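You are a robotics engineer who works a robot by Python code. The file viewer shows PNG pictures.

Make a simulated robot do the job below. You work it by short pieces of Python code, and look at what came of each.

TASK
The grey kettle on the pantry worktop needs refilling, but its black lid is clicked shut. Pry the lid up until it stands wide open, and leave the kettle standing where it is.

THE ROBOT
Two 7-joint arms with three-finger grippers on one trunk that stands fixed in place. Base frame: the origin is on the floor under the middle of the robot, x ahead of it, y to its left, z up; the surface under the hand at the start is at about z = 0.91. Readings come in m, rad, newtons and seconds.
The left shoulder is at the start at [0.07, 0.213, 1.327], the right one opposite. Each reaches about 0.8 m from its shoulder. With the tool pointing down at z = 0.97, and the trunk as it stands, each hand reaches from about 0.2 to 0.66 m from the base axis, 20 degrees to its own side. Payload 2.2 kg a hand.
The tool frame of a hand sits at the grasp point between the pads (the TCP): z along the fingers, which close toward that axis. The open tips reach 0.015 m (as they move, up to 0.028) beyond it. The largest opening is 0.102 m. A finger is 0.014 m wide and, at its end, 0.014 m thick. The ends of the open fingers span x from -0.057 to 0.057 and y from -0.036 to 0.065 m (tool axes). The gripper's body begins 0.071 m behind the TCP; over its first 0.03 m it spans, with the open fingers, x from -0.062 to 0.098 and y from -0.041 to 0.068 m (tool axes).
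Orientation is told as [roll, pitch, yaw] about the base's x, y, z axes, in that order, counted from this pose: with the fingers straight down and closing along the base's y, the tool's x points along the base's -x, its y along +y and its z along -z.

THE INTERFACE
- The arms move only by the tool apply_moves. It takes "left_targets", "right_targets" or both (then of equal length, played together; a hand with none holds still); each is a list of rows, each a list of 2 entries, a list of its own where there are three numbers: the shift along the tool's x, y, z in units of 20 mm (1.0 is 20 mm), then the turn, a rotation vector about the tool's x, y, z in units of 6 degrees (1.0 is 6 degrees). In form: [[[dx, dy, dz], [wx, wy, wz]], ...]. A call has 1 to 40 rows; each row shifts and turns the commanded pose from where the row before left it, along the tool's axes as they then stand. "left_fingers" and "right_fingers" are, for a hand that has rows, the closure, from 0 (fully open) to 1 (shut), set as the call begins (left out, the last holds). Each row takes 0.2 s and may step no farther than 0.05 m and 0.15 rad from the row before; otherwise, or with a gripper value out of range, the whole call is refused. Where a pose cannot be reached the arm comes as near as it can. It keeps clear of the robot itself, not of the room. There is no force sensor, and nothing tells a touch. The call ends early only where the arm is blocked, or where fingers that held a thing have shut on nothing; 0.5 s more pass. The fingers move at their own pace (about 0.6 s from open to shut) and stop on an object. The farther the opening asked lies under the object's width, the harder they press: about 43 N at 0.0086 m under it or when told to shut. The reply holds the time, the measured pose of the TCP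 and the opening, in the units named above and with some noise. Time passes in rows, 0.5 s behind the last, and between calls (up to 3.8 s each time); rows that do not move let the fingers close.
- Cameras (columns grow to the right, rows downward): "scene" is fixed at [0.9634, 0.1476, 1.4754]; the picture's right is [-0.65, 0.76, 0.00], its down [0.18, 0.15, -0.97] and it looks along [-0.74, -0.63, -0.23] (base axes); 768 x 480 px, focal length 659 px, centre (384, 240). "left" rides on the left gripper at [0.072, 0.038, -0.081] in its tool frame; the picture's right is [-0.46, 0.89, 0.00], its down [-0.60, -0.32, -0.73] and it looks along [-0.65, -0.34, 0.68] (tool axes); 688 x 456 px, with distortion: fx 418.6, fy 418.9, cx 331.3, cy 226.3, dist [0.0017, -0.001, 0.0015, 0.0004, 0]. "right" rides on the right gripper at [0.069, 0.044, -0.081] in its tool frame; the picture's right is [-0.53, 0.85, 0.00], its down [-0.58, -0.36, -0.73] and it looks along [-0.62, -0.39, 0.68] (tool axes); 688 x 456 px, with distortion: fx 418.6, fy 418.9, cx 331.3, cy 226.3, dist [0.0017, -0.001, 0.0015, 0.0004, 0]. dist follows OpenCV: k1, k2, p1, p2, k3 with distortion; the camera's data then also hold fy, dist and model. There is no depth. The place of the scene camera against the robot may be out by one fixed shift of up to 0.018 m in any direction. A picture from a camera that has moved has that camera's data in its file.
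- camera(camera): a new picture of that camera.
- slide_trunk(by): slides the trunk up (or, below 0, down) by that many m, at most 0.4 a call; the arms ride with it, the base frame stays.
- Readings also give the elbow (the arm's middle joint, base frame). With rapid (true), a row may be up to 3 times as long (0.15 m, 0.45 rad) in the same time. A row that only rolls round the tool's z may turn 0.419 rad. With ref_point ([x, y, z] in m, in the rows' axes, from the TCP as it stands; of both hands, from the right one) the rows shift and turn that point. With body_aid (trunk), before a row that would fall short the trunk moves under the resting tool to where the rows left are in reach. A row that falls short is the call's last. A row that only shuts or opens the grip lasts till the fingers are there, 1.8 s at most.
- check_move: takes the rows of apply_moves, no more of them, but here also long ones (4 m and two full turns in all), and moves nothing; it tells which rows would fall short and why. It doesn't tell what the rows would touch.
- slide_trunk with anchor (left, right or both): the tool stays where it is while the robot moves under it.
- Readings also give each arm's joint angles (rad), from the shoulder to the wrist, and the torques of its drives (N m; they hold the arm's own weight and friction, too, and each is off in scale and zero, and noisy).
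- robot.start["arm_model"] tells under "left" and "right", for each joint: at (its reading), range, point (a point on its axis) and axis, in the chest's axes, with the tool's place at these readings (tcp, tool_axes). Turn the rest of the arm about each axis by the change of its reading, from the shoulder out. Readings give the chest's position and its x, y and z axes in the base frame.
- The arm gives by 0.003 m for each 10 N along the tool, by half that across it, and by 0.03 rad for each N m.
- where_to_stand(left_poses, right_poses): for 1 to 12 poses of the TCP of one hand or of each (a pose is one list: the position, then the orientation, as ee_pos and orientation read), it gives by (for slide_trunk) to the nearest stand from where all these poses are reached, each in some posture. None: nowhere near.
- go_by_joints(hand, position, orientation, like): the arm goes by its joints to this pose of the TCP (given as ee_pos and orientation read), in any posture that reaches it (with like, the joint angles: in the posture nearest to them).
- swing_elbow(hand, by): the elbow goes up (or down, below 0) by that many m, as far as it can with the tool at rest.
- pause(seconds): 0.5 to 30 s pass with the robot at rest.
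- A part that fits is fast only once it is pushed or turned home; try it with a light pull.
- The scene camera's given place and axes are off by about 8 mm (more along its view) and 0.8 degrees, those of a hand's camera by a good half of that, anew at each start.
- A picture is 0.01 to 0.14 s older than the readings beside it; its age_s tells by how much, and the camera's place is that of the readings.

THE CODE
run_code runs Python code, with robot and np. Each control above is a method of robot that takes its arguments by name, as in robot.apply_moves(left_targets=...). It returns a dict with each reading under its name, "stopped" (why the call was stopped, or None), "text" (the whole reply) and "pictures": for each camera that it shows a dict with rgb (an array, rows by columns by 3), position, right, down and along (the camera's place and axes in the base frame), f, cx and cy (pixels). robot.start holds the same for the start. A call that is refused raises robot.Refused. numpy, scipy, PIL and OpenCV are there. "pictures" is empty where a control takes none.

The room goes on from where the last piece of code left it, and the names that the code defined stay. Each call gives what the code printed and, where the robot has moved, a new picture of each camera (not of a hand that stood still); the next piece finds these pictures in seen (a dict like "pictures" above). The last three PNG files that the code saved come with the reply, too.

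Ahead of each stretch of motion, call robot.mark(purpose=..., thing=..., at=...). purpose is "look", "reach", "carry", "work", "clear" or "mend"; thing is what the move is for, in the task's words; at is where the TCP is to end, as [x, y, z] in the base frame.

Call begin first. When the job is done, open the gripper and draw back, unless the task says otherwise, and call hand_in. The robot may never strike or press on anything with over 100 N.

Request:
begin()

```text
The code runs in /workdir/runs/start0.
time_s: 0.0
left_ee_pos: [0.4059, -0.0817, 1.3791]
left_orientation: [0.001, 0.001, 0.001]
left_grip_width: 0.0999
left_joint angles: [2.047, -0.084, -1.267, 1.147, 1.929, -1.979, 1.379]
left_joint torques: [14.04, 2.72, 4.08, -2.42, -0.06, -0.13, 0.01]
left_elbow: [0.3286, 0.1615, 1.4701]
right_ee_pos: [0.2827, -0.3007, 1.426]
right_orientation: [0.001, 0.0, 0.0]
right_grip_width: 0.0993
right_joint angles: [0.129, 2.232, 0.59, 1.887, -0.66, 1.902, -2.494]
right_joint torques: [5.48, 7.1, 4.41, -4.4, -0.01, -0.01, 0.06]
right_elbow: [0.0676, -0.4399, 1.5284]
trunk travel left (down, up): [-0.865, 0.075]
chest position: [-0.0004, -0.0001, 1.3275]
chest axes: [[1.0, -0.0002, 0.0], [0.0002, 1.0, 0.0], [0.0, 0.0, 1.0]]
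at 0 s; pictures: scene, right, left
```

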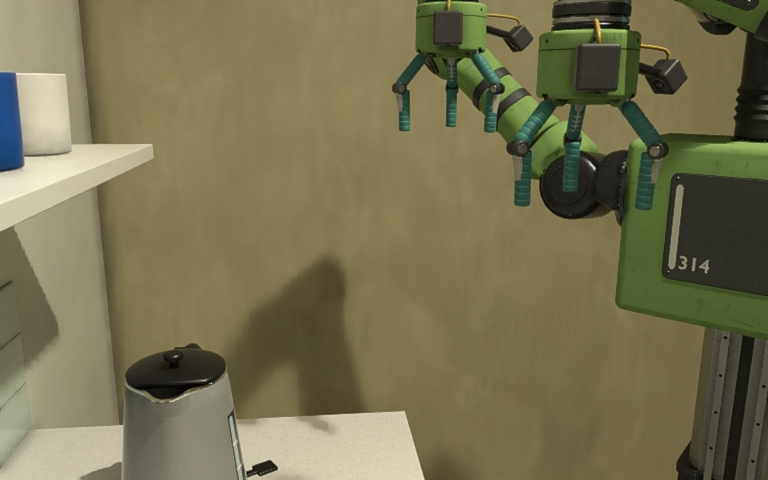

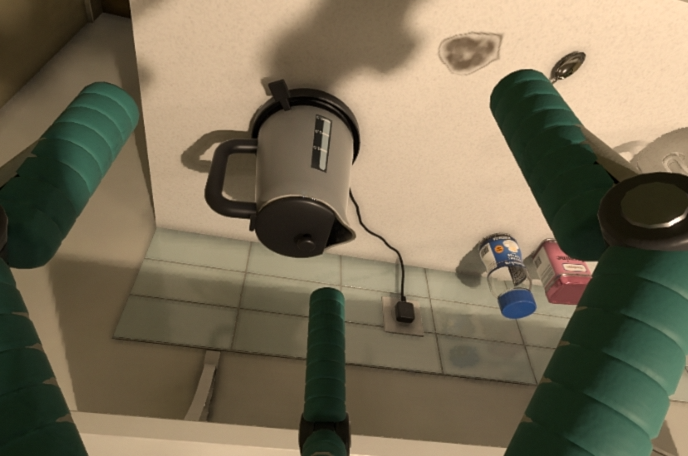

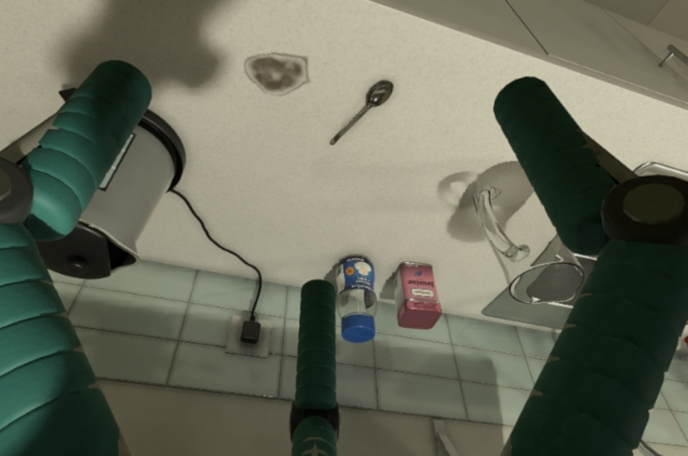

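```python
import json
from PIL import Image
S=robot.start
print(S.keys())
print(S['arm_model'])
for k,p in S['pictures'].items():
    print(k,{a:b for a,b in p.items() if a!='rgb'})
def crop(p,box,s,name):
    im=Image.fromarray(p['rgb']).crop(box); im=im.resize((im.width*s,im.height*s),Image.LANCZOS); im.save(name)
P=S['pictures']
crop(P['scene'],(100,320,300,480),6,'a.png')
crop(P['right'],(190,70,380,280),5,'b.png')
crop(P['left'],(20,150,200,300),6,'c.png')
```

```text
dict_keys(['stopped', 'text', 'time_s', 'left_ee_pos', 'left_orientation', 'left_grip_width', 'left_joint angles', 'left_joint torques', 'left_elbow', 'right_ee_pos', 'right_orientation', 'right_grip_width', 'right_joint angles', 'right_joint torques', 'right_elbow', 'trunk travel left (down, up)', 'chest position', 'chest axes', 'pictures', 'arm_model'])
{'left': {'at': [2.04675, -0.0836, -1.26641, 1.14668, 1.92894, -1.9792, 1.37951], 'range': [[-1.15192, 2.96706], [-0.40143, 2.56563], [-2.56563, 2.56563], [0.03491, 2.51327], [-2.86234, 2.86234], [-2.00713, 2.00713], [-3.00197, 3.00197]], 'point': [[0.07, 0.1462, 0.0], [0.07, 0.2133, 0.0], [0.1501, 0.2057, 0.0413], [0.3312, 0.1608, 0.1443], [0.3724, 0.0896, 0.189], [0.4055, -0.081, 0.2642], [0.4055, -0.081, 0.2092]], 'axis': [[0.0, -1.0, 0.0], [-0.4582, 0.0, 0.8888], [-0.8857, 0.0835, -0.4566], [0.4149, -0.2987, -0.8594], [-0.1747, 0.9008, -0.3974], [-0.9817, -0.1904, 0.0], [0.0, 0.0002, 1.0]], 'slides': [False, False, False, False, False, False, False], 'tcp': [0.4055, -0.081, 0.0507], 'tool_axes': [[-1.0, -0.0003, 0.0], [-0.0003, 1.0, -0.0002], [0.0, -0.0002, -1.0]]}, 'right': {'at': [0.12846, 2.2328, 0.58957, 1.88618, -0.65904, 1.90171, -2.49408], 'range': [[-1.15192, 2.96706], [-0.40143, 2.56563], [-2.56563, 2.56563], [0.03491, 2.51327], [-2.86234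, 2.86234], [-2.00713, 2.00713], [-3.00197, 3.00197]], 'point': [[0.07, -0.1462, 0.0], [0.07, -0.2133, 0.0], [0.0629, -0.2847, 0.0552], [0.0683, -0.4414, 0.1994], [0.1403, -0.4091, 0.2499], [0.2831, -0.3013, 0.3116], [0.2832, -0.3013, 0.2566]], 'axis': [[0.0, -1.0, 0.0], [-0.9918, 0.0, -0.1281], [-0.0787, -0.7887, 0.6097], [-0.6354, 0.5109, 0.5789], [0.7547, 0.5696, 0.3257], [-0.6024, 0.7982, -0.0001], [0.0007, 0.0004, -1.0]], 'slides': [False, False, False, False, False, False, False], 'tcp': [0.2833, -0.3012, 0.0981], 'tool_axes': [[-1.0, 0.001, -0.0007], [0.001, 1.0, 0.0004], [0.0007, 0.0004, -1.0]]}}
scene {'position': array([0.9634, 0.1476, 1.4754]), 'right': array([-0.6469,  0.7625,  0.    ]), 'down': array([ 0.1766,  0.1498, -0.9728]), 'along': array([-0.7418, -0.6294, -0.2316]), 'f': 659.4, 'cx': 384.0, 'cy': 240.0, 'age_s': 0.048}
right {'position': array([ 0.2141, -0.258 ,  1.5081]), 'right': array([0.5356, 0.8445, 0.001 ]), 'down': array([ 0.5749, -0.3654,  0.7321]), 'along': array([ 0.6186, -0.3916, -0.6812]), 'f': 418.6, 'cx': 331.3, 'cy': 226.3, 'fy': 418.9, 'dist': array([ 0.0017, -0.001 ,  0.0015,  0.0004,  0.    ]), 'model': 'radial', 'age_s': 0.043}
left {'position': array([ 0.3322, -0.0442,  1.4583]), 'right': array([ 4.651e-01,  8.852e-01, -8.000e-04]), 'down': array([ 0.6061, -0.3178,  0.7291]), 'along': array([ 0.6452, -0.3396, -0.6844]), 'f': 418.6, 'cx': 331.3, 'cy': 226.3, 'fy': 418.9, 'dist': array([ 0.0017, -0.001 ,  0.0015,  0.0004,  0.    ]), 'model': 'radial', 'age_s': 0.035}
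at 0 s; pictures: a.png, b.png, c.png
```

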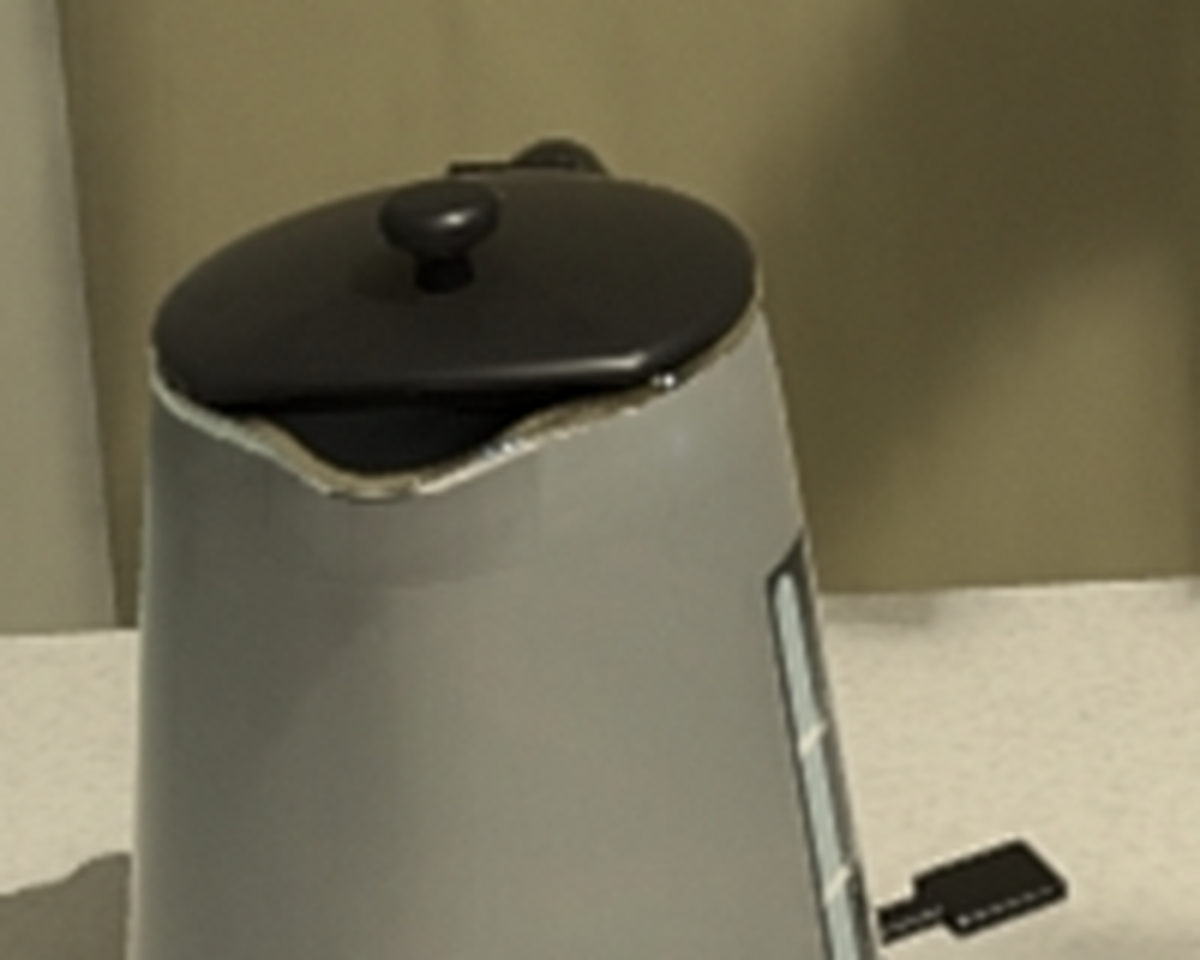

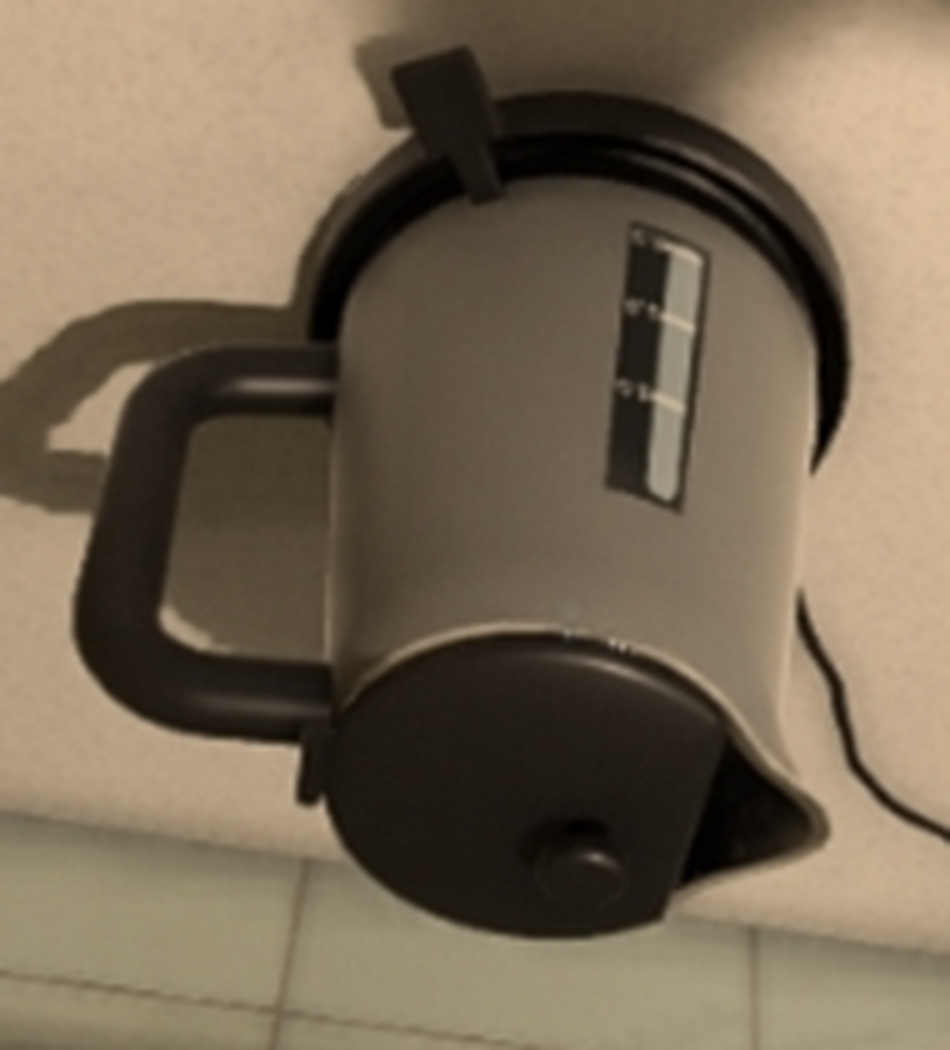

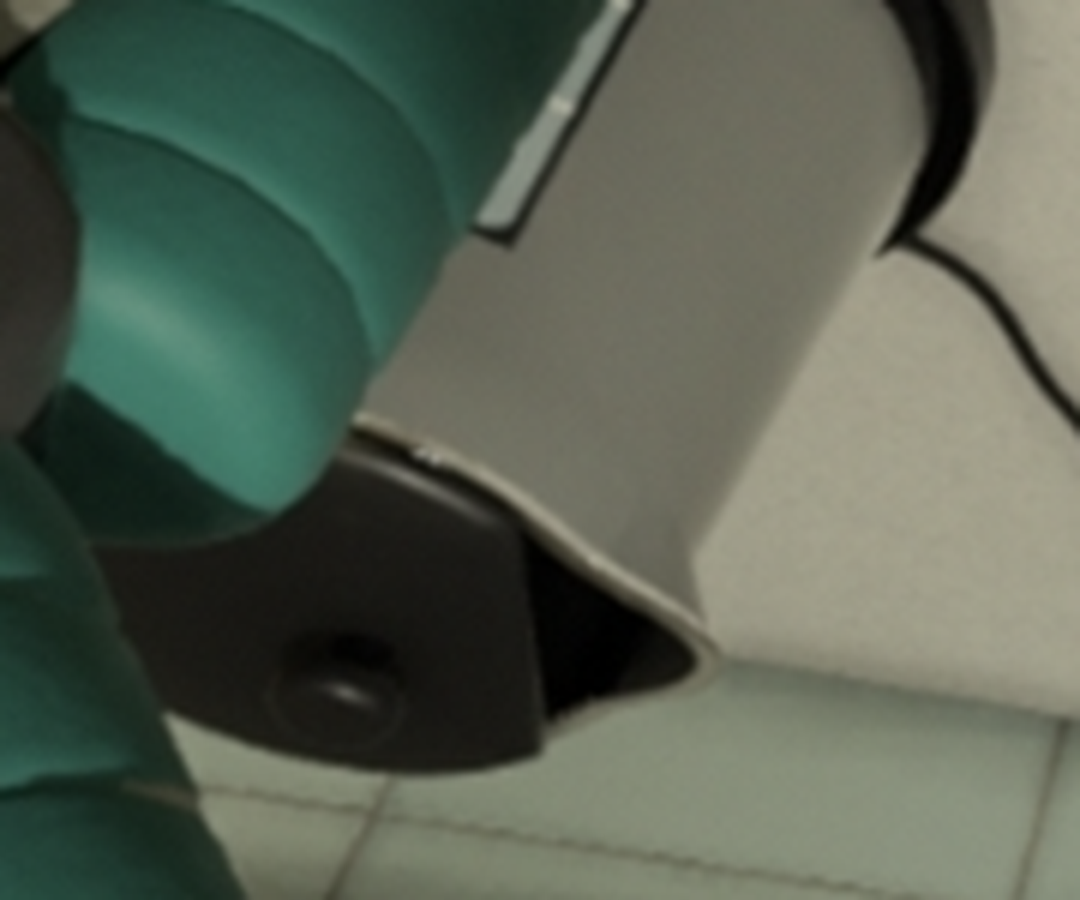

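```python
import cv2
def ray(p,u,v):
    if 'dist' in p:
        K=np.array([[p['f'],0,p['cx']],[0,p['fy'],p['cy']],[0,0,1]])
        x,y=cv2.undistortPoints(np.array([[[u,v]]],float),K,np.array(p['dist']))[0,0]
    else: x,y=(u-p['cx'])/p['f'],(v-p['cy'])/p['f']
    d=x*np.array(p['right'])+y*np.array(p['down'])+np.array(p['along'])
    return np.array(p['position']),d/np.linalg.norm(d)
def proj(p,X):
    X=np.atleast_2d(X)-p['position']
    x=X@p['right']/(X@p['along']); y=X@p['down']/(X@p['along'])
    return np.stack([p['cx']+p['f']*x,p['cy']+p.get('fy',p['f'])*y],-1)
def tri(rs):
    A=np.zeros((3,3));b=np.zeros(3)
    for o,d in rs:
        M=np.eye(3)-np.outer(d,d);A+=M;b+=M@o
    X=np.linalg.solve(A,b)
    return X,[round(float(np.linalg.norm(np.cross(X-o,d))),4) for o,d in rs]
def onz(r,z):
    o,d=r;return o+d*(z-o[2])/d[2]
sc=lambda u,v:ray(P['scene'],100+u/6-.5,320+v/6-.5)
rr=lambda u,v:ray(P['right'],190+u/5-.5,70+v/5-.5)
ll=lambda u,v:ray(P['left'],20+u/6-.5,150+v/6-.5)
np.set_printoptions(precision=4,suppress=True)
for n,rs in dict(knob=[sc(440,215),rr(582,872),ll(337,700)],spout=[sc(372,490),rr(826,832),ll(718,665)],cn=[sc(650,370),rr(722,720),ll(520,520)],cf=[sc(215,400),rr(665,918),ll(542,750)]).items():
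    print(n,tri(rs),tri(rs[1:]),tri(rs[:2]))
print('stem',tri([sc(445,285),rr(582,832),ll(357,650)]))
print('hingefar',tri([sc(452,168),rr(308,803)]))
print('switch',tri([sc(1025,843),rr(392,70)]),tri([sc(1066,885),rr(468,48)]))
for z in (1.11,1.12,1.13):
    print(z,onz(rr(308,803),z),onz(rr(318,725),z))
```

```text
knob (array([ 0.5565, -0.5213,  1.1447]), [0.0134, 0.0062, 0.0096]) (array([ 0.5482, -0.5098,  1.1469]), [0.0036, 0.0036]) (array([ 0.56  , -0.5204,  1.1496]), [0.009, 0.009])
spout (array([ 0.6035, -0.4722,  1.1194]), [0.0133, 0.007, 0.0088]) (array([ 0.5929, -0.4604,  1.1238]), [0.0029, 0.0029]) (array([ 0.6069, -0.4712,  1.124 ]), [0.0095, 0.0095])
cn (array([ 0.5457, -0.4683,  1.124 ]), [0.0125, 0.0049, 0.0087]) (array([ 0.5414, -0.4617,  1.1226]), [0.003, 0.003]) (array([ 0.5481, -0.4686,  1.1286]), [0.0083, 0.0083])
cf (array([ 0.6056, -0.5272,  1.1224]), [0.0113, 0.0056, 0.0091]) (array([ 0.5956, -0.5151,  1.127 ]), [0.004, 0.004]) (array([ 0.6091, -0.5258,  1.1271]), [0.0073, 0.0073])
stem (array([ 0.5562, -0.5222,  1.1302]), [0.0126, 0.0065, 0.0089])
hingefar (array([ 0.5175, -0.5839,  1.1279]), [0.0104, 0.0104])
switch (array([ 0.4256, -0.5055,  0.9515]), [0.0121, 0.0121]) (array([ 0.4318, -0.4829,  0.9527]), [0.0126, 0.0126])
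1.11 [ 0.5216 -0.5864  1.11  ] [ 0.4989 -0.5637  1.11  ]
1.12 [ 0.5138 -0.5782  1.12  ] [ 0.4918 -0.556   1.12  ]
1.13 [ 0.5061 -0.5699  1.13  ] [ 0.4846 -0.5483  1.13  ]
at 0 s; pictures: none, as the robot has not moved
```

```python
def xz(r1,r2):
    (o1,d1),(o2,d2)=r1,r2
    t=np.linalg.solve(np.array([[d1[0],-d2[0]],[d1[2],-d2[2]]]),(o2-o1)[[0,2]])
    return o1+t[0]*d1,o2+t[1]*d2
print(xz(ray(P['scene'],153,158),ray(P['right'],80,413)))
print(xz(ray(P['scene'],0,230),ray(P['right'],500,438)))
print('wall',onz(ray(P['right'],157,229),.91),onz(ray(P['right'],450,272),.91))
crop(P['scene'],(380,0,700,220),4,'a.png')
from scipy.spatial.transform import Rotation as Rot
R0=np.diag([-1.,1,-1])
def o2R(o): return Rot.from_euler('xyz',o).as_matrix()@R0
def R2o(R): return Rot.from_matrix(R@R0.T).as_euler('xyz')
AM=S['arm_model']['right']
def fk(q,chest=np.array([0,0,1.3275])):
    R=np.eye(3);t=np.zeros(3);pts=[]
    for i in range(7):
        a=np.array(AM['axis'][i]);p=np.array(AM['point'][i])
        pts.append(R@p+t+chest)
        Ri=Rot.from_rotvec(a/np.linalg.norm(a)*(q[i]-AM['at'][i])).as_matrix()
        t=R@(p-Ri@p)+t;R=R@Ri
    return R@np.array(AM['tcp'])+t+chest,R@np.array(AM['tool_axes']).T,np.array(pts)
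def rows_from(p,R,poses):
    rows=[]
    for p2,R2 in poses:
        rows.append([(R.T@(p2-p)/.02).tolist(),(Rot.from_matrix(R.T@R2).as_rotvec()/np.radians(6)).tolist()])
        p,R=p2,R2
    return rows
p0=np.array(S['right_ee_pos']);Rs=o2R(S['right_orientation'])
az=np.radians(47);u=np.array([np.cos(az),np.sin(az),0]);ax=np.cross(u,[0,0,1])
K=np.array([.55,-.512,1.147]);H=K-u*.078;H[2]=1.125
G=K+[0,0,.015]
for yaw in (-103,-43,0,17,47,77,137):
    Rg=o2R([0,0,np.radians(yaw)])
    poses=[(G+[0,0,.07],Rg),(G,Rg)]
    for a in range(10,111,10):
        Q=Rot.from_rotvec(ax*np.radians(a)).as_matrix();poses.append((H+Q@(G-H),Q@Rg))
    try:
        r=robot.check_move(right_targets=rows_from(p0,Rs,poses));print(yaw,r['text'])
    except Exception as e: print(yaw,e)
```

```text
(array([ 0.4339, -0.7546,  1.3663]), array([ 0.4339, -0.6795,  1.3663]))
(array([ 0.7611, -0.4442,  1.3561]), array([ 0.7611, -0.373 ,  1.3561]))
wall [ 0.5666 -0.9166  0.91  ] [ 1.0427 -0.4491  0.91  ]
-103 right hand would fall short: row 9, 10, 11, 12, 13 (row 9: joint 1 at its end (1 is at the shoulder); short by 0.009 m and 0.087 rad; no clear posture reaches the last pose from here; it does with the tool turned by [0.017, 0.227, -0.471] rad about the base axes; with body_aid the robot looks for a place from which the rows are in reach)
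-43 right hand would fall short: row 7, 8, 9, 10, 11, 12, 13 (row 7: joint 1, 7 at its end (1 is at the shoulder); short by 0.008 m and 0.087 rad; no clear posture reaches the last pose from here; it does with the tool turned by [0.122, 0.122, -0.489] rad about the base axes; with body_aid the robot looks for a place from which the rows are in reach)
0 right hand would fall short: row 1, 2, 3, 4, 5, 6, 7, 8, 9, 10, 11, 12, 13 (row 1: joint 1, 7 at its end (1 is at the shoulder); short by 0.095 m and 0.0 rad; no clear posture reaches the last pose from here; it does with the tool turned by [0.105, 0.14, -0.489] rad about the base axes; with body_aid the robot looks for a place from which the rows are in reach)
17 right hand would fall short: row 1, 2, 3, 4, 5, 6, 7, 8, 9, 10, 11, 12, 13 (row 1: joint 6, 7 at its end (1 is at the shoulder); short by 0.154 m and 0.105 rad; no clear posture reaches the last pose from here; it does with the tool turned by [-0.087, 0.297, -0.419] rad about the base axes; with body_aid the robot looks for a place from which the rows are in reach)
47 right hand would fall short: row 1, 2, 3, 4, 5, 6, 7, 8, 9, 10, 11, 12, 13 (row 1: joint 6, 7 at its end (1 is at the shoulder); short by 0.222 m and 0.471 rad; no clear posture reaches the last pose from here; it does with the tool turned by [0.122, 0.122, -0.489] rad about the base axes; with body_aid the robot looks for a place from which the rows are in reach)
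77 right hand would fall short: row 1, 2, 3, 4, 5, 6, 7, 8, 9, 10, 11, 12, 13 (row 1: joint 6, 7 at its end (1 is at the shoulder); short by 0.263 m and 0.908 rad; no clear posture reaches the last pose from here; it does with the tool turned by [0.017, 0.227, -0.471] rad about the base axes; with body_aid the robot looks for a place from which the rows are in reach)
137 right hand would fall short: row 1, 2, 3, 4, 5, 6, 7, 8, 9, 10, 11, 12, 13 (row 1: joint 6, 7 at its end (1 is at the shoulder); short by 0.307 m and 1.868 rad; no clear posture reaches the last pose from here; it does with the tool turned by [0.122, 0.122, -0.489] rad about the base axes; with body_aid the robot looks for a place from which the rows are in reach)
at 0 s; pictures: scene, a.png
```

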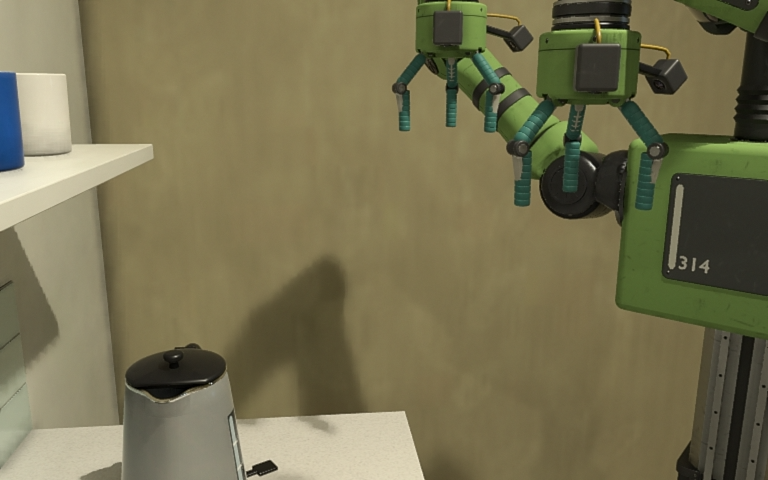

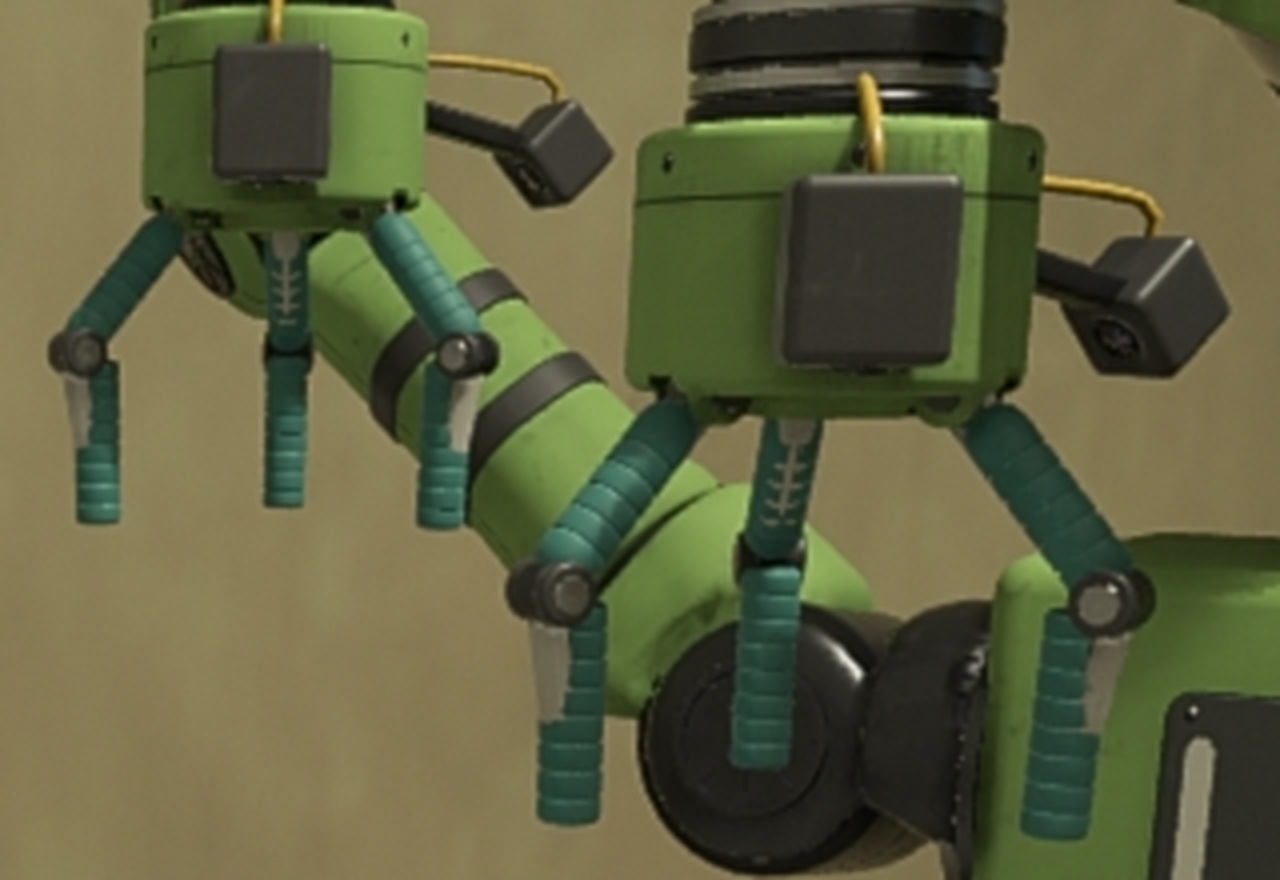

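```python
from scipy.optimize import least_squares
w=np.array([1.0427-.5666,-.4491+.9166,0]);w/=np.linalg.norm(w);n=np.cross(w,[0,0,1]);W=np.array([n,w,[0,0,1]])
rw=lambda r:(W@r[0],W@r[1])
print('shelf',xz(rw(ray(P['scene'],153,158)),rw(ray(P['right'],80,413))),xz(rw(ray(P['scene'],0,230)),rw(ray(P['right'],500,438))))
print('knob',W@K,'top corner',W@onz(ray(P['right'],157,229),.91),'front corner',W@onz(ray(P['scene'],405,411),.91),'floor corner',W@onz(ray(P['right'],105,15),0))
lo,hi=np.array(AM['range']).T
def ik(p,R,q0,cz=1.3275,reg=.002):
    def f(q):
        pp,RR,_=fk(q,np.array([0,0,cz]))
        return np.r_[pp-p,.2*Rot.from_matrix(RR@R.T).as_rotvec(),reg*(q-q0)]
    s=least_squares(f,np.clip(q0,lo+.031,hi-.031),bounds=(lo+.03,hi-.03),max_nfev=60)
    return s.x,np.linalg.norm(s.fun[:6])
sh=np.array([.07,-.2133,1.3275])
def grasp(yaw,tu,tn):
    return Rot.from_rotvec(-ax*np.radians(tu)).as_matrix()@Rot.from_rotvec(-u*np.radians(tn)).as_matrix()@o2R([0,0,np.radians(yaw)])
print(grasp(-43,20,10)[:,2],u,ax)
print('max reach',max(np.linalg.norm(fk([0,0,0,e,0,0,0])[2][5]-sh) for e in np.linspace(.035,.6,20)))
for tu in (0,10,20,30):
  for tn in (0,10,20):
    Rg=grasp(-43,tu,tn);G=K-Rg[:,2]*.018;out=[]
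    for a in (0,45,80,90,100,110):
        Q=Rot.from_rotvec(ax*np.radians(a)).as_matrix()
        wr=H+Q@(G-H)-.2135*(Q@Rg)[:,2];out.append(np.linalg.norm(wr-sh))
    print(tu,tn,np.array(out))
```

```text
shelf (array([ 1.0319, -0.9209,  1.2906]), array([ 1.0319, -0.2406,  1.2906])) (array([ 1.0183, -0.1032,  1.2846]), array([1.0183, 0.4274, 1.2846]))
knob [0.7507 0.0337 1.147 ] top corner [ 1.051  -0.2379  0.91  ] front corner [ 0.4551 -0.2702  0.91  ] floor corner [ 1.0511 -0.6564  0.    ]
[-0.1027 -0.3648 -0.9254] [0.682  0.7314 0.    ] [ 0.7314 -0.682   0.    ]
max reach 0.5828827892949175
0 0 [0.5676 0.5634 0.5971 0.6106 0.6249 0.6396]
0 10 [0.5281 0.5233 0.5588 0.5729 0.588  0.6034]
0 20 [0.4893 0.4833 0.5195 0.5341 0.5495 0.5653]
10 0 [0.5764 0.5612 0.5895 0.6024 0.6166 0.6315]
10 10 [0.5374 0.521  0.5508 0.5643 0.5792 0.5949]
10 20 [0.4988 0.4809 0.5113 0.5252 0.5405 0.5566]
20 0 [0.5869 0.5609 0.5826 0.5944 0.608  0.6228]
20 10 [0.5485 0.5206 0.5435 0.556  0.5703 0.5858]
20 20 [0.5102 0.4805 0.5038 0.5166 0.5314 0.5474]
30 0 [0.5989 0.5624 0.5765 0.587  0.5996 0.6139]
30 10 [0.561  0.5222 0.5371 0.5481 0.5614 0.5764]
30 20 [0.5231 0.4822 0.4972 0.5086 0.5223 0.5378]
at 0 s; pictures: none, as the robot has not moved
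```

```python
from scipy.spatial.transform import Slerp
for yaw in (-43,-60,-80,-103):
 for tu,tn in ((10,10),(15,10),(15,15),(10,20)):
    Rg=grasp(yaw,tu,tn);G=K-Rg[:,2]*.018
    poses=[(G-Rg[:,2]*.06,Rg),(G,Rg)]
    for a in range(10,101,10):
        Q=Rot.from_rotvec(ax*np.radians(a)).as_matrix();poses.append((H+Q@(G-H),Q@Rg))
    try:
        r=robot.check_move(right_targets=rows_from(p0,Rs,poses));print(yaw,tu,tn,r['text'])
    except Exception as e: print(yaw,e)
```

```text
-43 10 10 right hand would fall short: row 9, 10, 11, 12 (row 9: joint 1, 7 at its end (1 is at the shoulder); short by 0.005 m and 0.052 rad; another posture of the arm reaches the last pose; with body_aid the robot looks for a place from which the rows are in reach)
-43 15 10 right hand would fall short: row 10, 11, 12 (row 10: joint 1, 7 at its end (1 is at the shoulder); short by 0.013 m and 0.14 rad; another posture of the arm reaches the last pose; with body_aid the robot looks for a place from which the rows are in reach)
-43 15 15 every row is in reach
-43 10 20 every row is in reach
-60 10 10 right hand would fall short: row 11, 12 (row 11: joint 1, 7 at its end (1 is at the shoulder); short by 0.014 m and 0.157 rad; another posture of the arm reaches the last pose; with body_aid the robot looks for a place from which the rows are in reach)
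-60 15 10 right hand would fall short: row 11, 12 (row 11: joint 1, 7 at its end (1 is at the shoulder); short by 0.008 m and 0.07 rad; another posture of the arm reaches the last pose; with body_aid the robot looks for a place from which the rows are in reach)
-60 15 15 every row is in reach
-60 10 20 every row is in reach
-80 10 10 right hand would fall short: row 12 (row 12: joint 1, 7 at its end (1 is at the shoulder); short by 0.012 m and 0.122 rad; another posture of the arm reaches the last pose; with body_aid the robot looks for a place from which the rows are in reach)
-80 15 10 right hand would fall short: row 12 (row 12: joint 1, 7 at its end (1 is at the shoulder); short by 0.006 m and 0.07 rad; another posture of the arm reaches the last pose; with body_aid the robot looks for a place from which the rows are in reach)
-80 15 15 every row is in reach
-80 10 20 every row is in reach
-103 10 10 right hand would fall short: row 12 (row 12: joint 1 at its end (1 is at the shoulder); short by 0.012 m and 0.14 rad; another posture of the arm reaches the last pose; with body_aid the robot looks for a place from which the rows are in reach)
-103 15 10 right hand would fall short: row 12 (row 12: joint 1 at its end (1 is at the shoulder); short by 0.007 m and 0.07 rad; another posture of the arm reaches the last pose; with body_aid the robot looks for a place from which the rows are in reach)
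-103 15 15 every row is in reach
-103 10 20 every row is in reach
at 0 s; pictures: scene
```

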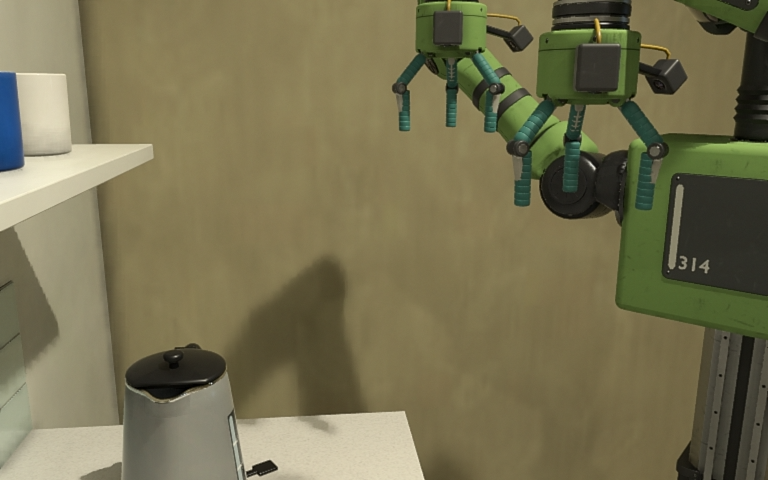

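```python
q0=np.array(S['right_joint angles'])
for cz in (1.3275,1.2275,1.17):
 for yaw in (-43,-73,-103):
  for tu,tn in ((5,12),(10,12),(15,15)):
    Rg=grasp(yaw,tu,tn);G=K-Rg[:,2]*.018
    q=q0.copy();sl=Slerp([0,1],Rot.from_matrix([Rs,Rg]))
    for t in np.linspace(0,1,6)[1:]: q,e=ik(p0+(G-p0)*t,sl(t).as_matrix(),q,cz)
    qg=q.copy();es=[e]
    for a in (20,40,60,80,90,100,110):
        Q=Rot.from_rotvec(ax*np.radians(a)).as_matrix();q,e=ik(H+Q@(G-H),Q@Rg,q,cz);es.append(e)
        if a==100:qe=q.copy()
    print(cz,yaw,tu,tn,np.round(np.array(es)*1000),qg.round(2),qe.round(2))
```

```text
1.3275 -43 5 12 [ 0.  0.  0.  0.  0.  1.  9. 19.] [-0.93  2.33  0.44  1.1  -1.09  1.17 -2.4 ] [ 0.55  0.85  1.    0.71 -1.56  1.79 -2.97]
1.3275 -43 10 12 [ 0.  0.  0.  0.  0.  0.  7. 17.] [-0.96  2.39  0.43  1.06 -1.11  1.22 -2.39] [ 0.54  0.89  0.93  0.73 -1.56  1.77 -2.97]
1.3275 -43 15 15 [0. 0. 0. 0. 0. 0. 0. 8.] [-0.96  2.43  0.41  1.11 -1.19  1.21 -2.31] [ 0.33  0.98  0.71  0.82 -1.25  1.59 -2.97]
1.3275 -73 5 12 [ 0.  0.  0.  0.  0.  9. 29.  6.] [-0.91  2.36  0.38  1.1  -1.04  1.14 -1.89] [-1.12  1.59  0.56  0.89  0.5   1.34 -2.97]
1.3275 -73 10 12 [ 0.  0.  0.  0.  0.  0. 20.  3.] [-0.95  2.41  0.38  1.06 -1.06  1.19 -1.88] [-1.12  1.6   0.57  0.86  0.43  1.33 -2.97]
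1.3275 -73 15 15 [0. 0. 0. 0. 0. 0. 0. 0.] [-0.95  2.45  0.36  1.11 -1.14  1.19 -1.8 ] [ 0.02  1.24  0.26  0.82 -0.51  1.34 -2.65]
1.3275 -103 5 12 [ 0.  0.  0.  0.  0.  0. 15. 34.] [-0.9   2.39  0.31  1.1  -0.98  1.12 -1.39] [-1.12  1.81  0.    0.82  1.09  1.56 -2.7 ]
1.3275 -103 10 12 [ 0.  0.  0.  0.  0.  0.  9. 26.] [-0.94  2.44  0.31  1.06 -1.    1.17 -1.37] [-1.12  1.82  0.01  0.77  1.02  1.55 -2.67]
1.3275 -103 15 15 [0. 0. 0. 0. 0. 0. 0. 0.] [-0.94  2.48  0.3   1.11 -1.09  1.16 -1.29] [ 0.04  1.23  0.29  0.82 -0.55  1.35 -2.11]
1.2275 -43 5 12 [0. 0. 0. 0. 2. 0. 0. 0.] [-0.8   2.41  0.44  0.95 -1.01  1.39 -2.51] [ 0.26  1.25  0.32  0.78 -0.58  1.45 -2.97]
1.2275 -43 10 12 [0. 0. 0. 0. 0. 0. 0. 0.] [-0.84  2.46  0.43  0.91 -1.03  1.43 -2.51] [ 0.25  1.31  0.26  0.79 -0.57  1.44 -2.97]
1.2275 -43 15 15 [0. 0. 0. 0. 0. 0. 0. 0.] [-0.83  2.49  0.41  0.98 -1.11  1.41 -2.45] [-0.14  1.39  0.49  0.93 -0.49  1.31 -2.97]
1.2275 -73 5 12 [0. 0. 0. 0. 0. 0. 0. 2.] [-0.78  2.44  0.37  0.95 -0.95  1.36 -2.01] [-0.8   1.63  0.45  0.78  0.41  1.42 -2.83]
1.2275 -73 10 12 [0. 0. 0. 0. 0. 0. 0. 0.] [-0.82  2.49  0.36  0.91 -0.97  1.4  -2.01] [-0.67  1.6   0.47  0.79  0.19  1.38 -2.75]
1.2275 -73 15 15 [0. 0. 0. 0. 0. 0. 0. 0.] [-0.81  2.52  0.34  0.98 -1.05  1.38 -1.94] [-0.12  1.38  0.49  0.93 -0.51  1.31 -2.44]
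1.2275 -103 5 12 [0. 0. 0. 0. 0. 0. 0. 0.] [-0.77  2.47  0.28  0.95 -0.87  1.33 -1.51] [-0.75  1.64  0.39  0.78  0.42  1.42 -2.31]
1.2275 -103 10 12 [0. 0. 0. 0. 0. 0. 0. 0.] [-0.81  2.52  0.28  0.91 -0.89  1.37 -1.51] [-0.61  1.61  0.4   0.79  0.2   1.38 -2.23]
1.2275 -103 15 15 [0. 0. 0. 0. 0. 0. 0. 0.] [-0.8   2.54  0.3   0.98 -1.01  1.36 -1.43] [-0.08  1.36  0.49  0.93 -0.55  1.32 -1.9 ]
1.17 -43 5 12 [0. 0. 0. 0. 0. 1. 0. 0.] [-0.77  2.53  0.3   0.75 -0.82  1.49 -2.65] [ 0.24  1.44  0.12  0.81 -0.3   1.38 -2.97]
1.17 -43 10 12 [0. 0. 0. 0. 0. 0. 0. 0.] [-0.83  2.54  0.45  0.7  -0.99  1.57 -2.63] [ 0.39  1.43  0.09  0.8  -0.48  1.42 -2.9 ]
1.17 -43 15 15 [0. 0. 0. 0. 0. 0. 0. 0.] [-0.82  2.54  0.47  0.8  -1.11  1.56 -2.56] [-0.38  1.51  0.71  0.91 -0.4   1.31 -2.91]
1.17 -73 5 12 [0. 0. 0. 0. 0. 0. 0. 0.] [-0.77  2.54  0.29  0.75 -0.81  1.49 -2.13] [-0.5   1.59  0.5   0.81  0.09  1.37 -2.6 ]
1.17 -73 10 12 [0. 0. 0. 0. 0. 0. 0. 0.] [-0.83  2.54  0.44  0.7  -0.99  1.57 -2.11] [-0.6   1.59  0.69  0.79 -0.06  1.38 -2.54]
1.17 -73 15 15 [0. 0. 0. 0. 0. 0. 0. 0.] [-0.82  2.54  0.47  0.8  -1.11  1.56 -2.04] [-0.38  1.51  0.71  0.91 -0.41  1.31 -2.38]
1.17 -103 5 12 [0. 0. 0. 0. 0. 0. 0. 0.] [-0.77  2.54  0.29  0.76 -0.81  1.49 -1.61] [-0.49  1.59  0.5   0.81  0.09  1.37 -2.08]
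1.17 -103 10 12 [0. 0. 0. 0. 0. 0. 0. 0.] [-0.83  2.54  0.44  0.7  -0.99  1.57 -1.58] [-0.6   1.59  0.69  0.79 -0.06  1.38 -2.02]
1.17 -103 15 15 [0. 0. 0. 0. 0. 0. 0. 0.] [-0.81  2.54  0.47  0.8  -1.11  1.56 -1.51] [-0.38  1.51  0.71  0.91 -0.41  1.31 -1.86]
at 0 s; pictures: none, as the robot has not moved
```

```python
robot.mark(purpose="reach",thing="knob of the kettle's black lid",at=[0.283,-0.301,1.336])
r1=robot.slide_trunk(by=-0.09);print(r1['text'])
p1=np.array(r1['right_ee_pos']);R1=o2R(r1['right_orientation'])
for yaw in (-55,-73,-90):
 for tu,tn in ((0,12),(5,12),(8,14)):
    Rg=grasp(yaw,tu,tn);G=K-Rg[:,2]*.018
    poses=[(G-Rg[:,2]*.06,Rg),(G,Rg)]
    for a in range(10,111,10):
        Q=Rot.from_rotvec(ax*np.radians(a)).as_matrix();poses.append((H+Q@(G-H),Q@Rg))
    r=robot.check_move(right_targets=rows_from(p1,R1,poses));print(yaw,tu,tn,r['text'])
```

```text
time_s: 1.9
left_ee_pos: [0.4055, -0.0808, 1.2884]
left_orientation: [0.001, 0.001, 0.001]
left_grip_width: 0.0999
left_joint angles: [2.049, -0.084, -1.269, 1.147, 1.932, -1.977, 1.379]
left_joint torques: [13.7, 3.11, 3.78, -2.01, -0.14, -0.02, 0.14]
left_elbow: [0.3306, 0.1601, 1.3812]
right_ee_pos: [0.2838, -0.3009, 1.3354]
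right_orientation: [0.001, -0.002, 0.0]
right_grip_width: 0.0993
right_joint angles: [0.129, 2.234, 0.59, 1.883, -0.658, 1.902, -2.496]
right_joint torques: [5.8, 6.45, 4.04, -4.39, -0.08, -0.1, 0.12]
right_elbow: [0.0673, -0.4401, 1.4372]
trunk travel left (down, up): [-0.775, 0.165]
chest position: [0.0003, -0.0001, 1.2378]
chest axes: [[1.0, 0.0, 0.0002], [0.0, 1.0, -0.0002], [-0.0002, 0.0002, 1.0]]
-55 0 12 every row is in reach
-55 5 12 every row is in reach
-55 8 14 every row is in reach
-73 0 12 right hand would fall short: row 13 (row 13: joint 1, 7 at its end (1 is at the shoulder); short by 0.007 m and 0.07 rad; another posture of the arm reaches the last pose; with body_aid the robot looks for a place from which the rows are in reach)
-73 5 12 every row is in reach
-73 8 14 every row is in reach
-90 0 12 right hand would fall short: row 13 (row 13: joint 1 at its end (1 is at the shoulder); short by 0.006 m and 0.07 rad; another posture of the arm reaches the last pose; with body_aid the robot looks for a place from which the rows are in reach)
-90 5 12 every row is in reach
-90 8 14 every row is in reach
at 2 s; pictures: scene, right, left
```

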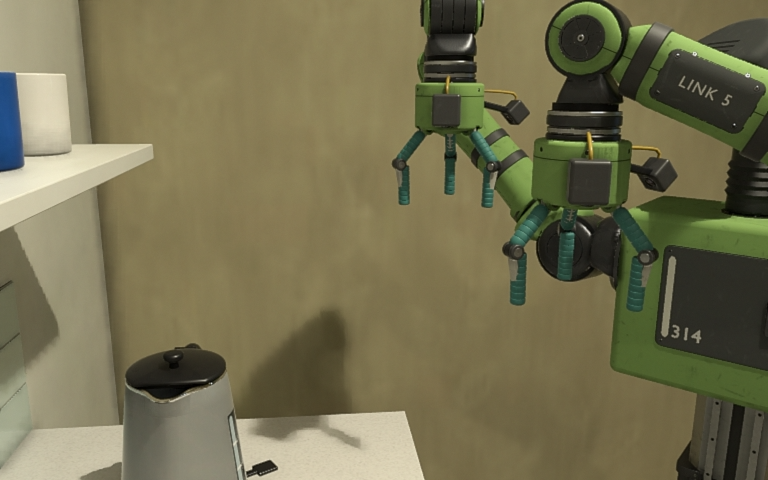

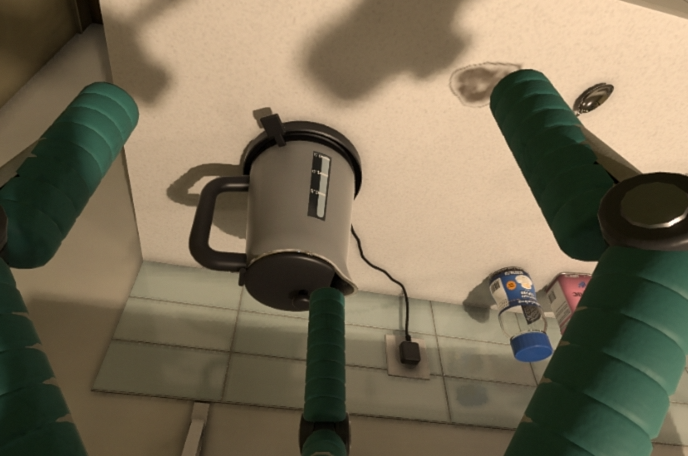

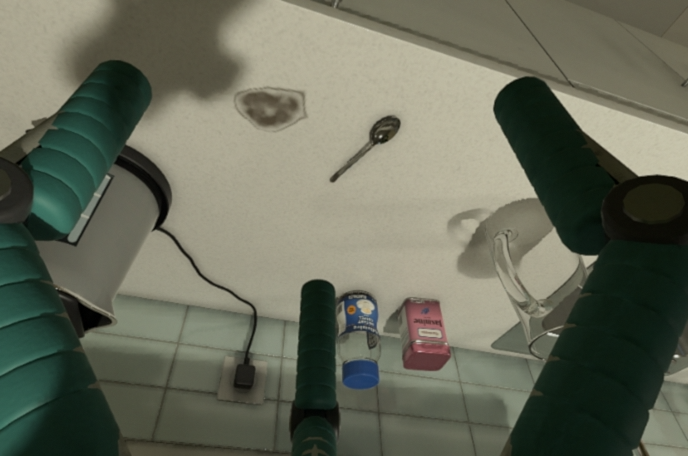

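```python
P1=dict(seen)
Rg=grasp(-55,3,11);G=K-Rg[:,2]*.018;pre=G-Rg[:,2]*.05
def line(pa,Ra,pb,Rb,N):
    sl=Slerp([0,1],Rot.from_matrix([Ra,Rb]));t=np.linspace(0,1,N+1)[1:];s=t*t*(3-2*t)
    return [(pa+(pb-pa)*x,sl(min(x,1)).as_matrix()) for x in s]
poses=line(p1,R1,pre,Rg,16)
arc=[(G,Rg)]+[(H+Q@(G-H),Q@Rg) for Q in [Rot.from_rotvec(ax*np.radians(a)).as_matrix() for a in range(10,111,10)]]
c=robot.check_move(right_targets=rows_from(p1,R1,poses+arc));print(c['text'])
if 'every row' in c['text']:
    robot.mark(purpose="reach",thing="knob of the kettle's black lid",at=pre.tolist())
    r2=robot.apply_moves(right_targets=rows_from(p1,R1,poses),right_fingers=0.5);print(r2['text'],pre,R2o(Rg))
```

```text
right hand would fall short: row 27, 28 (row 27: joint 1, 7 at its end (1 is at the shoulder); short by 0.016 m and 0.175 rad; another posture of the arm reaches the last pose; with body_aid the robot looks for a place from which the rows are in reach)
at 2 s; pictures: scene
```

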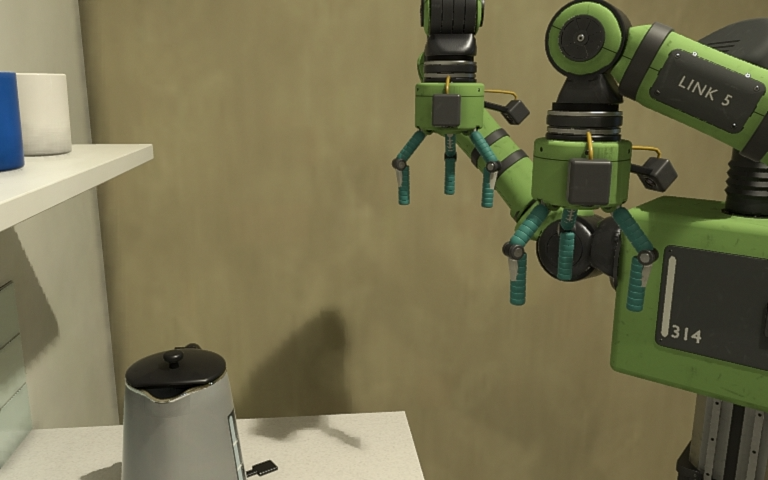

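```python
for yaw in (-60,-73,-90):
 for tu,tn in ((5,12),(8,12),(5,14),(8,14)):
    Rg=grasp(yaw,tu,tn);G=K-Rg[:,2]*.018;pre=G-Rg[:,2]*.05
    poses=line(p1,R1,pre,Rg,16)
    arc=[(G,Rg)]+[(H+Q@(G-H),Q@Rg) for Q in [Rot.from_rotvec(ax*np.radians(a)).as_matrix() for a in range(5,111,5)]]
    c=robot.check_move(right_targets=rows_from(p1,R1,poses+arc));print(yaw,tu,tn,c['text'][:140])
```

```text
-60 5 12 right hand would fall short: row 37, 38, 39 (row 37: joint 1, 7 at its end (1 is at the shoulder); short by 0.005 m and 0.052 rad; another p
-60 8 12 right hand would fall short: row 38, 39 (row 38: joint 1, 7 at its end (1 is at the shoulder); short by 0.009 m and 0.087 rad; another postu
-60 5 14 every row is in reach
-60 8 14 every row is in reach
-73 5 12 every row is in reach
-73 8 12 every row is in reach
-73 5 14 every row is in reach
-73 8 14 every row is in reach
-90 5 12 every row is in reach
-90 8 12 every row is in reach
-90 5 14 every row is in reach
-90 8 14 every row is in reach
at 2 s; pictures: scene
```

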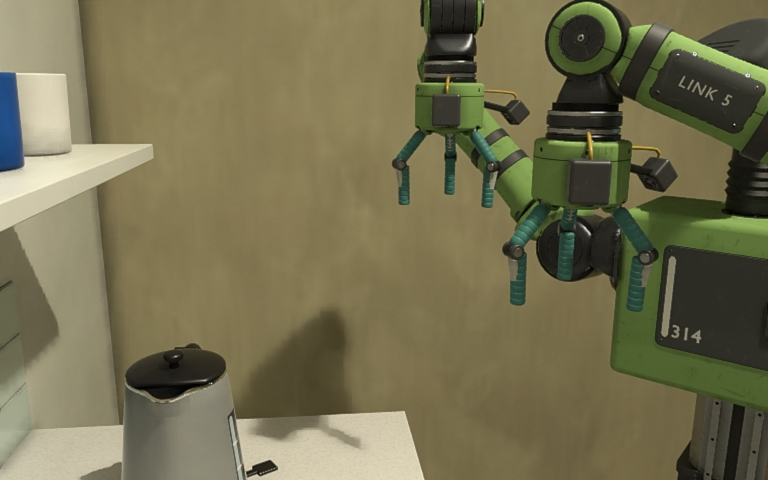

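```python
Rg=grasp(-73,5,13);G=K-Rg[:,2]*.018;pre=G-Rg[:,2]*.05
poses=line(p1,R1,pre,Rg,16)
robot.mark(purpose="reach",thing="knob of the kettle's black lid",at=pre.tolist())
r2=robot.apply_moves(right_targets=rows_from(p1,R1,poses),right_fingers=0.5);print(r2['text'],pre,R2o(Rg))
```

```text
time_s: 5.6
left_ee_pos: [0.406, -0.0809, 1.288]
left_orientation: [0.001, 0.001, 0.001]
left_grip_width: 0.0999
left_joint angles: [2.049, -0.082, -1.269, 1.148, 1.932, -1.977, 1.379]
left_joint torques: [14.42, 2.53, 3.97, -2.22, -0.07, -0.16, 0.08]
left_elbow: [0.3306, 0.1601, 1.3812]
right_ee_pos: [0.5421, -0.498, 1.2135]
right_orientation: [0.038, -0.24, -1.269]
right_grip_width: 0.0489
right_joint angles: [-0.714, 2.433, 0.429, 0.969, -1.011, 1.445, -1.972]
right_joint torques: [14.75, 7.72, 4.02, -4.82, -0.4, -0.3, 0.12]
right_elbow: [0.244, -0.4003, 1.3973]
right joints allow a turn about the tool's z of: [5.061, -1.047]
trunk travel left (down, up): [-0.775, 0.165]
chest position: [0.0005, -0.0003, 1.2379]
chest axes: [[1.0, 0.0, 0.0001], [0.0, 1.0, 0.0], [-0.0001, 0.0, 1.0]] [ 0.5428 -0.4973  1.213 ] [ 0.0377 -0.2399 -1.2687]
at 6 s; pictures: scene, right
```

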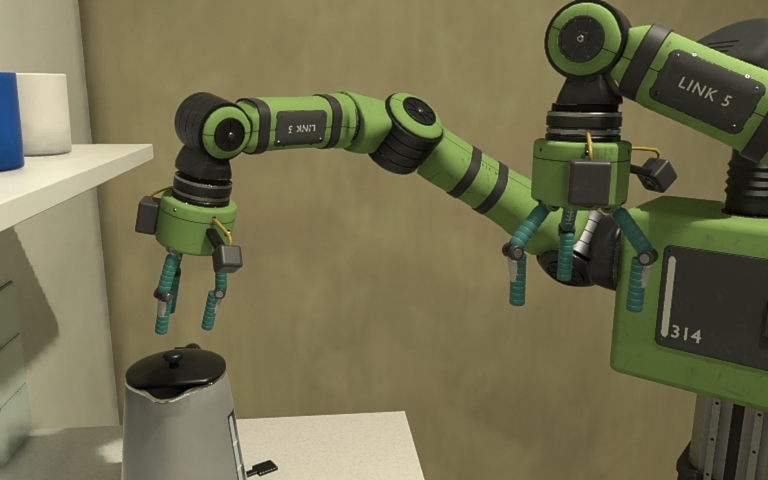

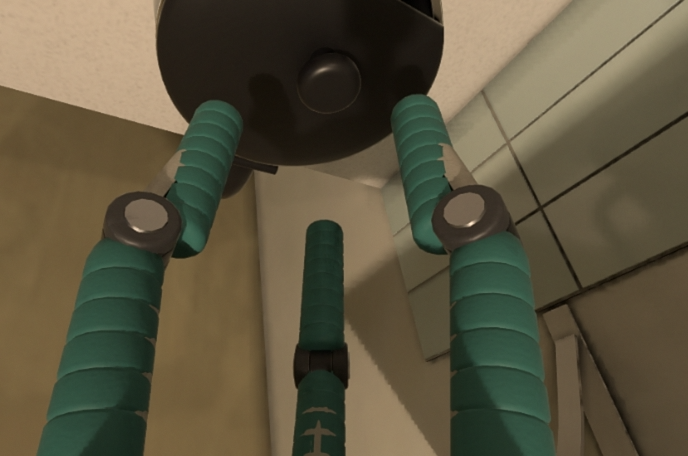

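```python
def avg(cam,N=6):
    ps=[robot.camera(camera=cam)['pictures'][cam] for _ in range(N)]
    p=dict(ps[0]);p['rgb']=np.mean([q['rgb'] for q in ps],0).round().astype(np.uint8)
    for k in ('position','right','down','along'):p[k]=np.mean([q[k] for q in ps],0)
    return p
P2={k:avg(k) for k in ('scene','right','left')}
def crop(p,box,s,name,g=1.):
    a=(255*(p['rgb']/255.)**g).astype(np.uint8)
    im=Image.fromarray(a).crop(box); im=im.resize((im.width*s,im.height*s),Image.BICUBIC); im.save(name);return im
crop(P2['scene'],(110,270,250,410),8,'a.png',.6)
crop(P2['right'],(140,0,480,270),4,'b.png',.55)
crop(P1['right'],(180,220,370,330),7,'c.png',.55)
```

```text
at 6 s; pictures: a.png, b.png, c.png
```

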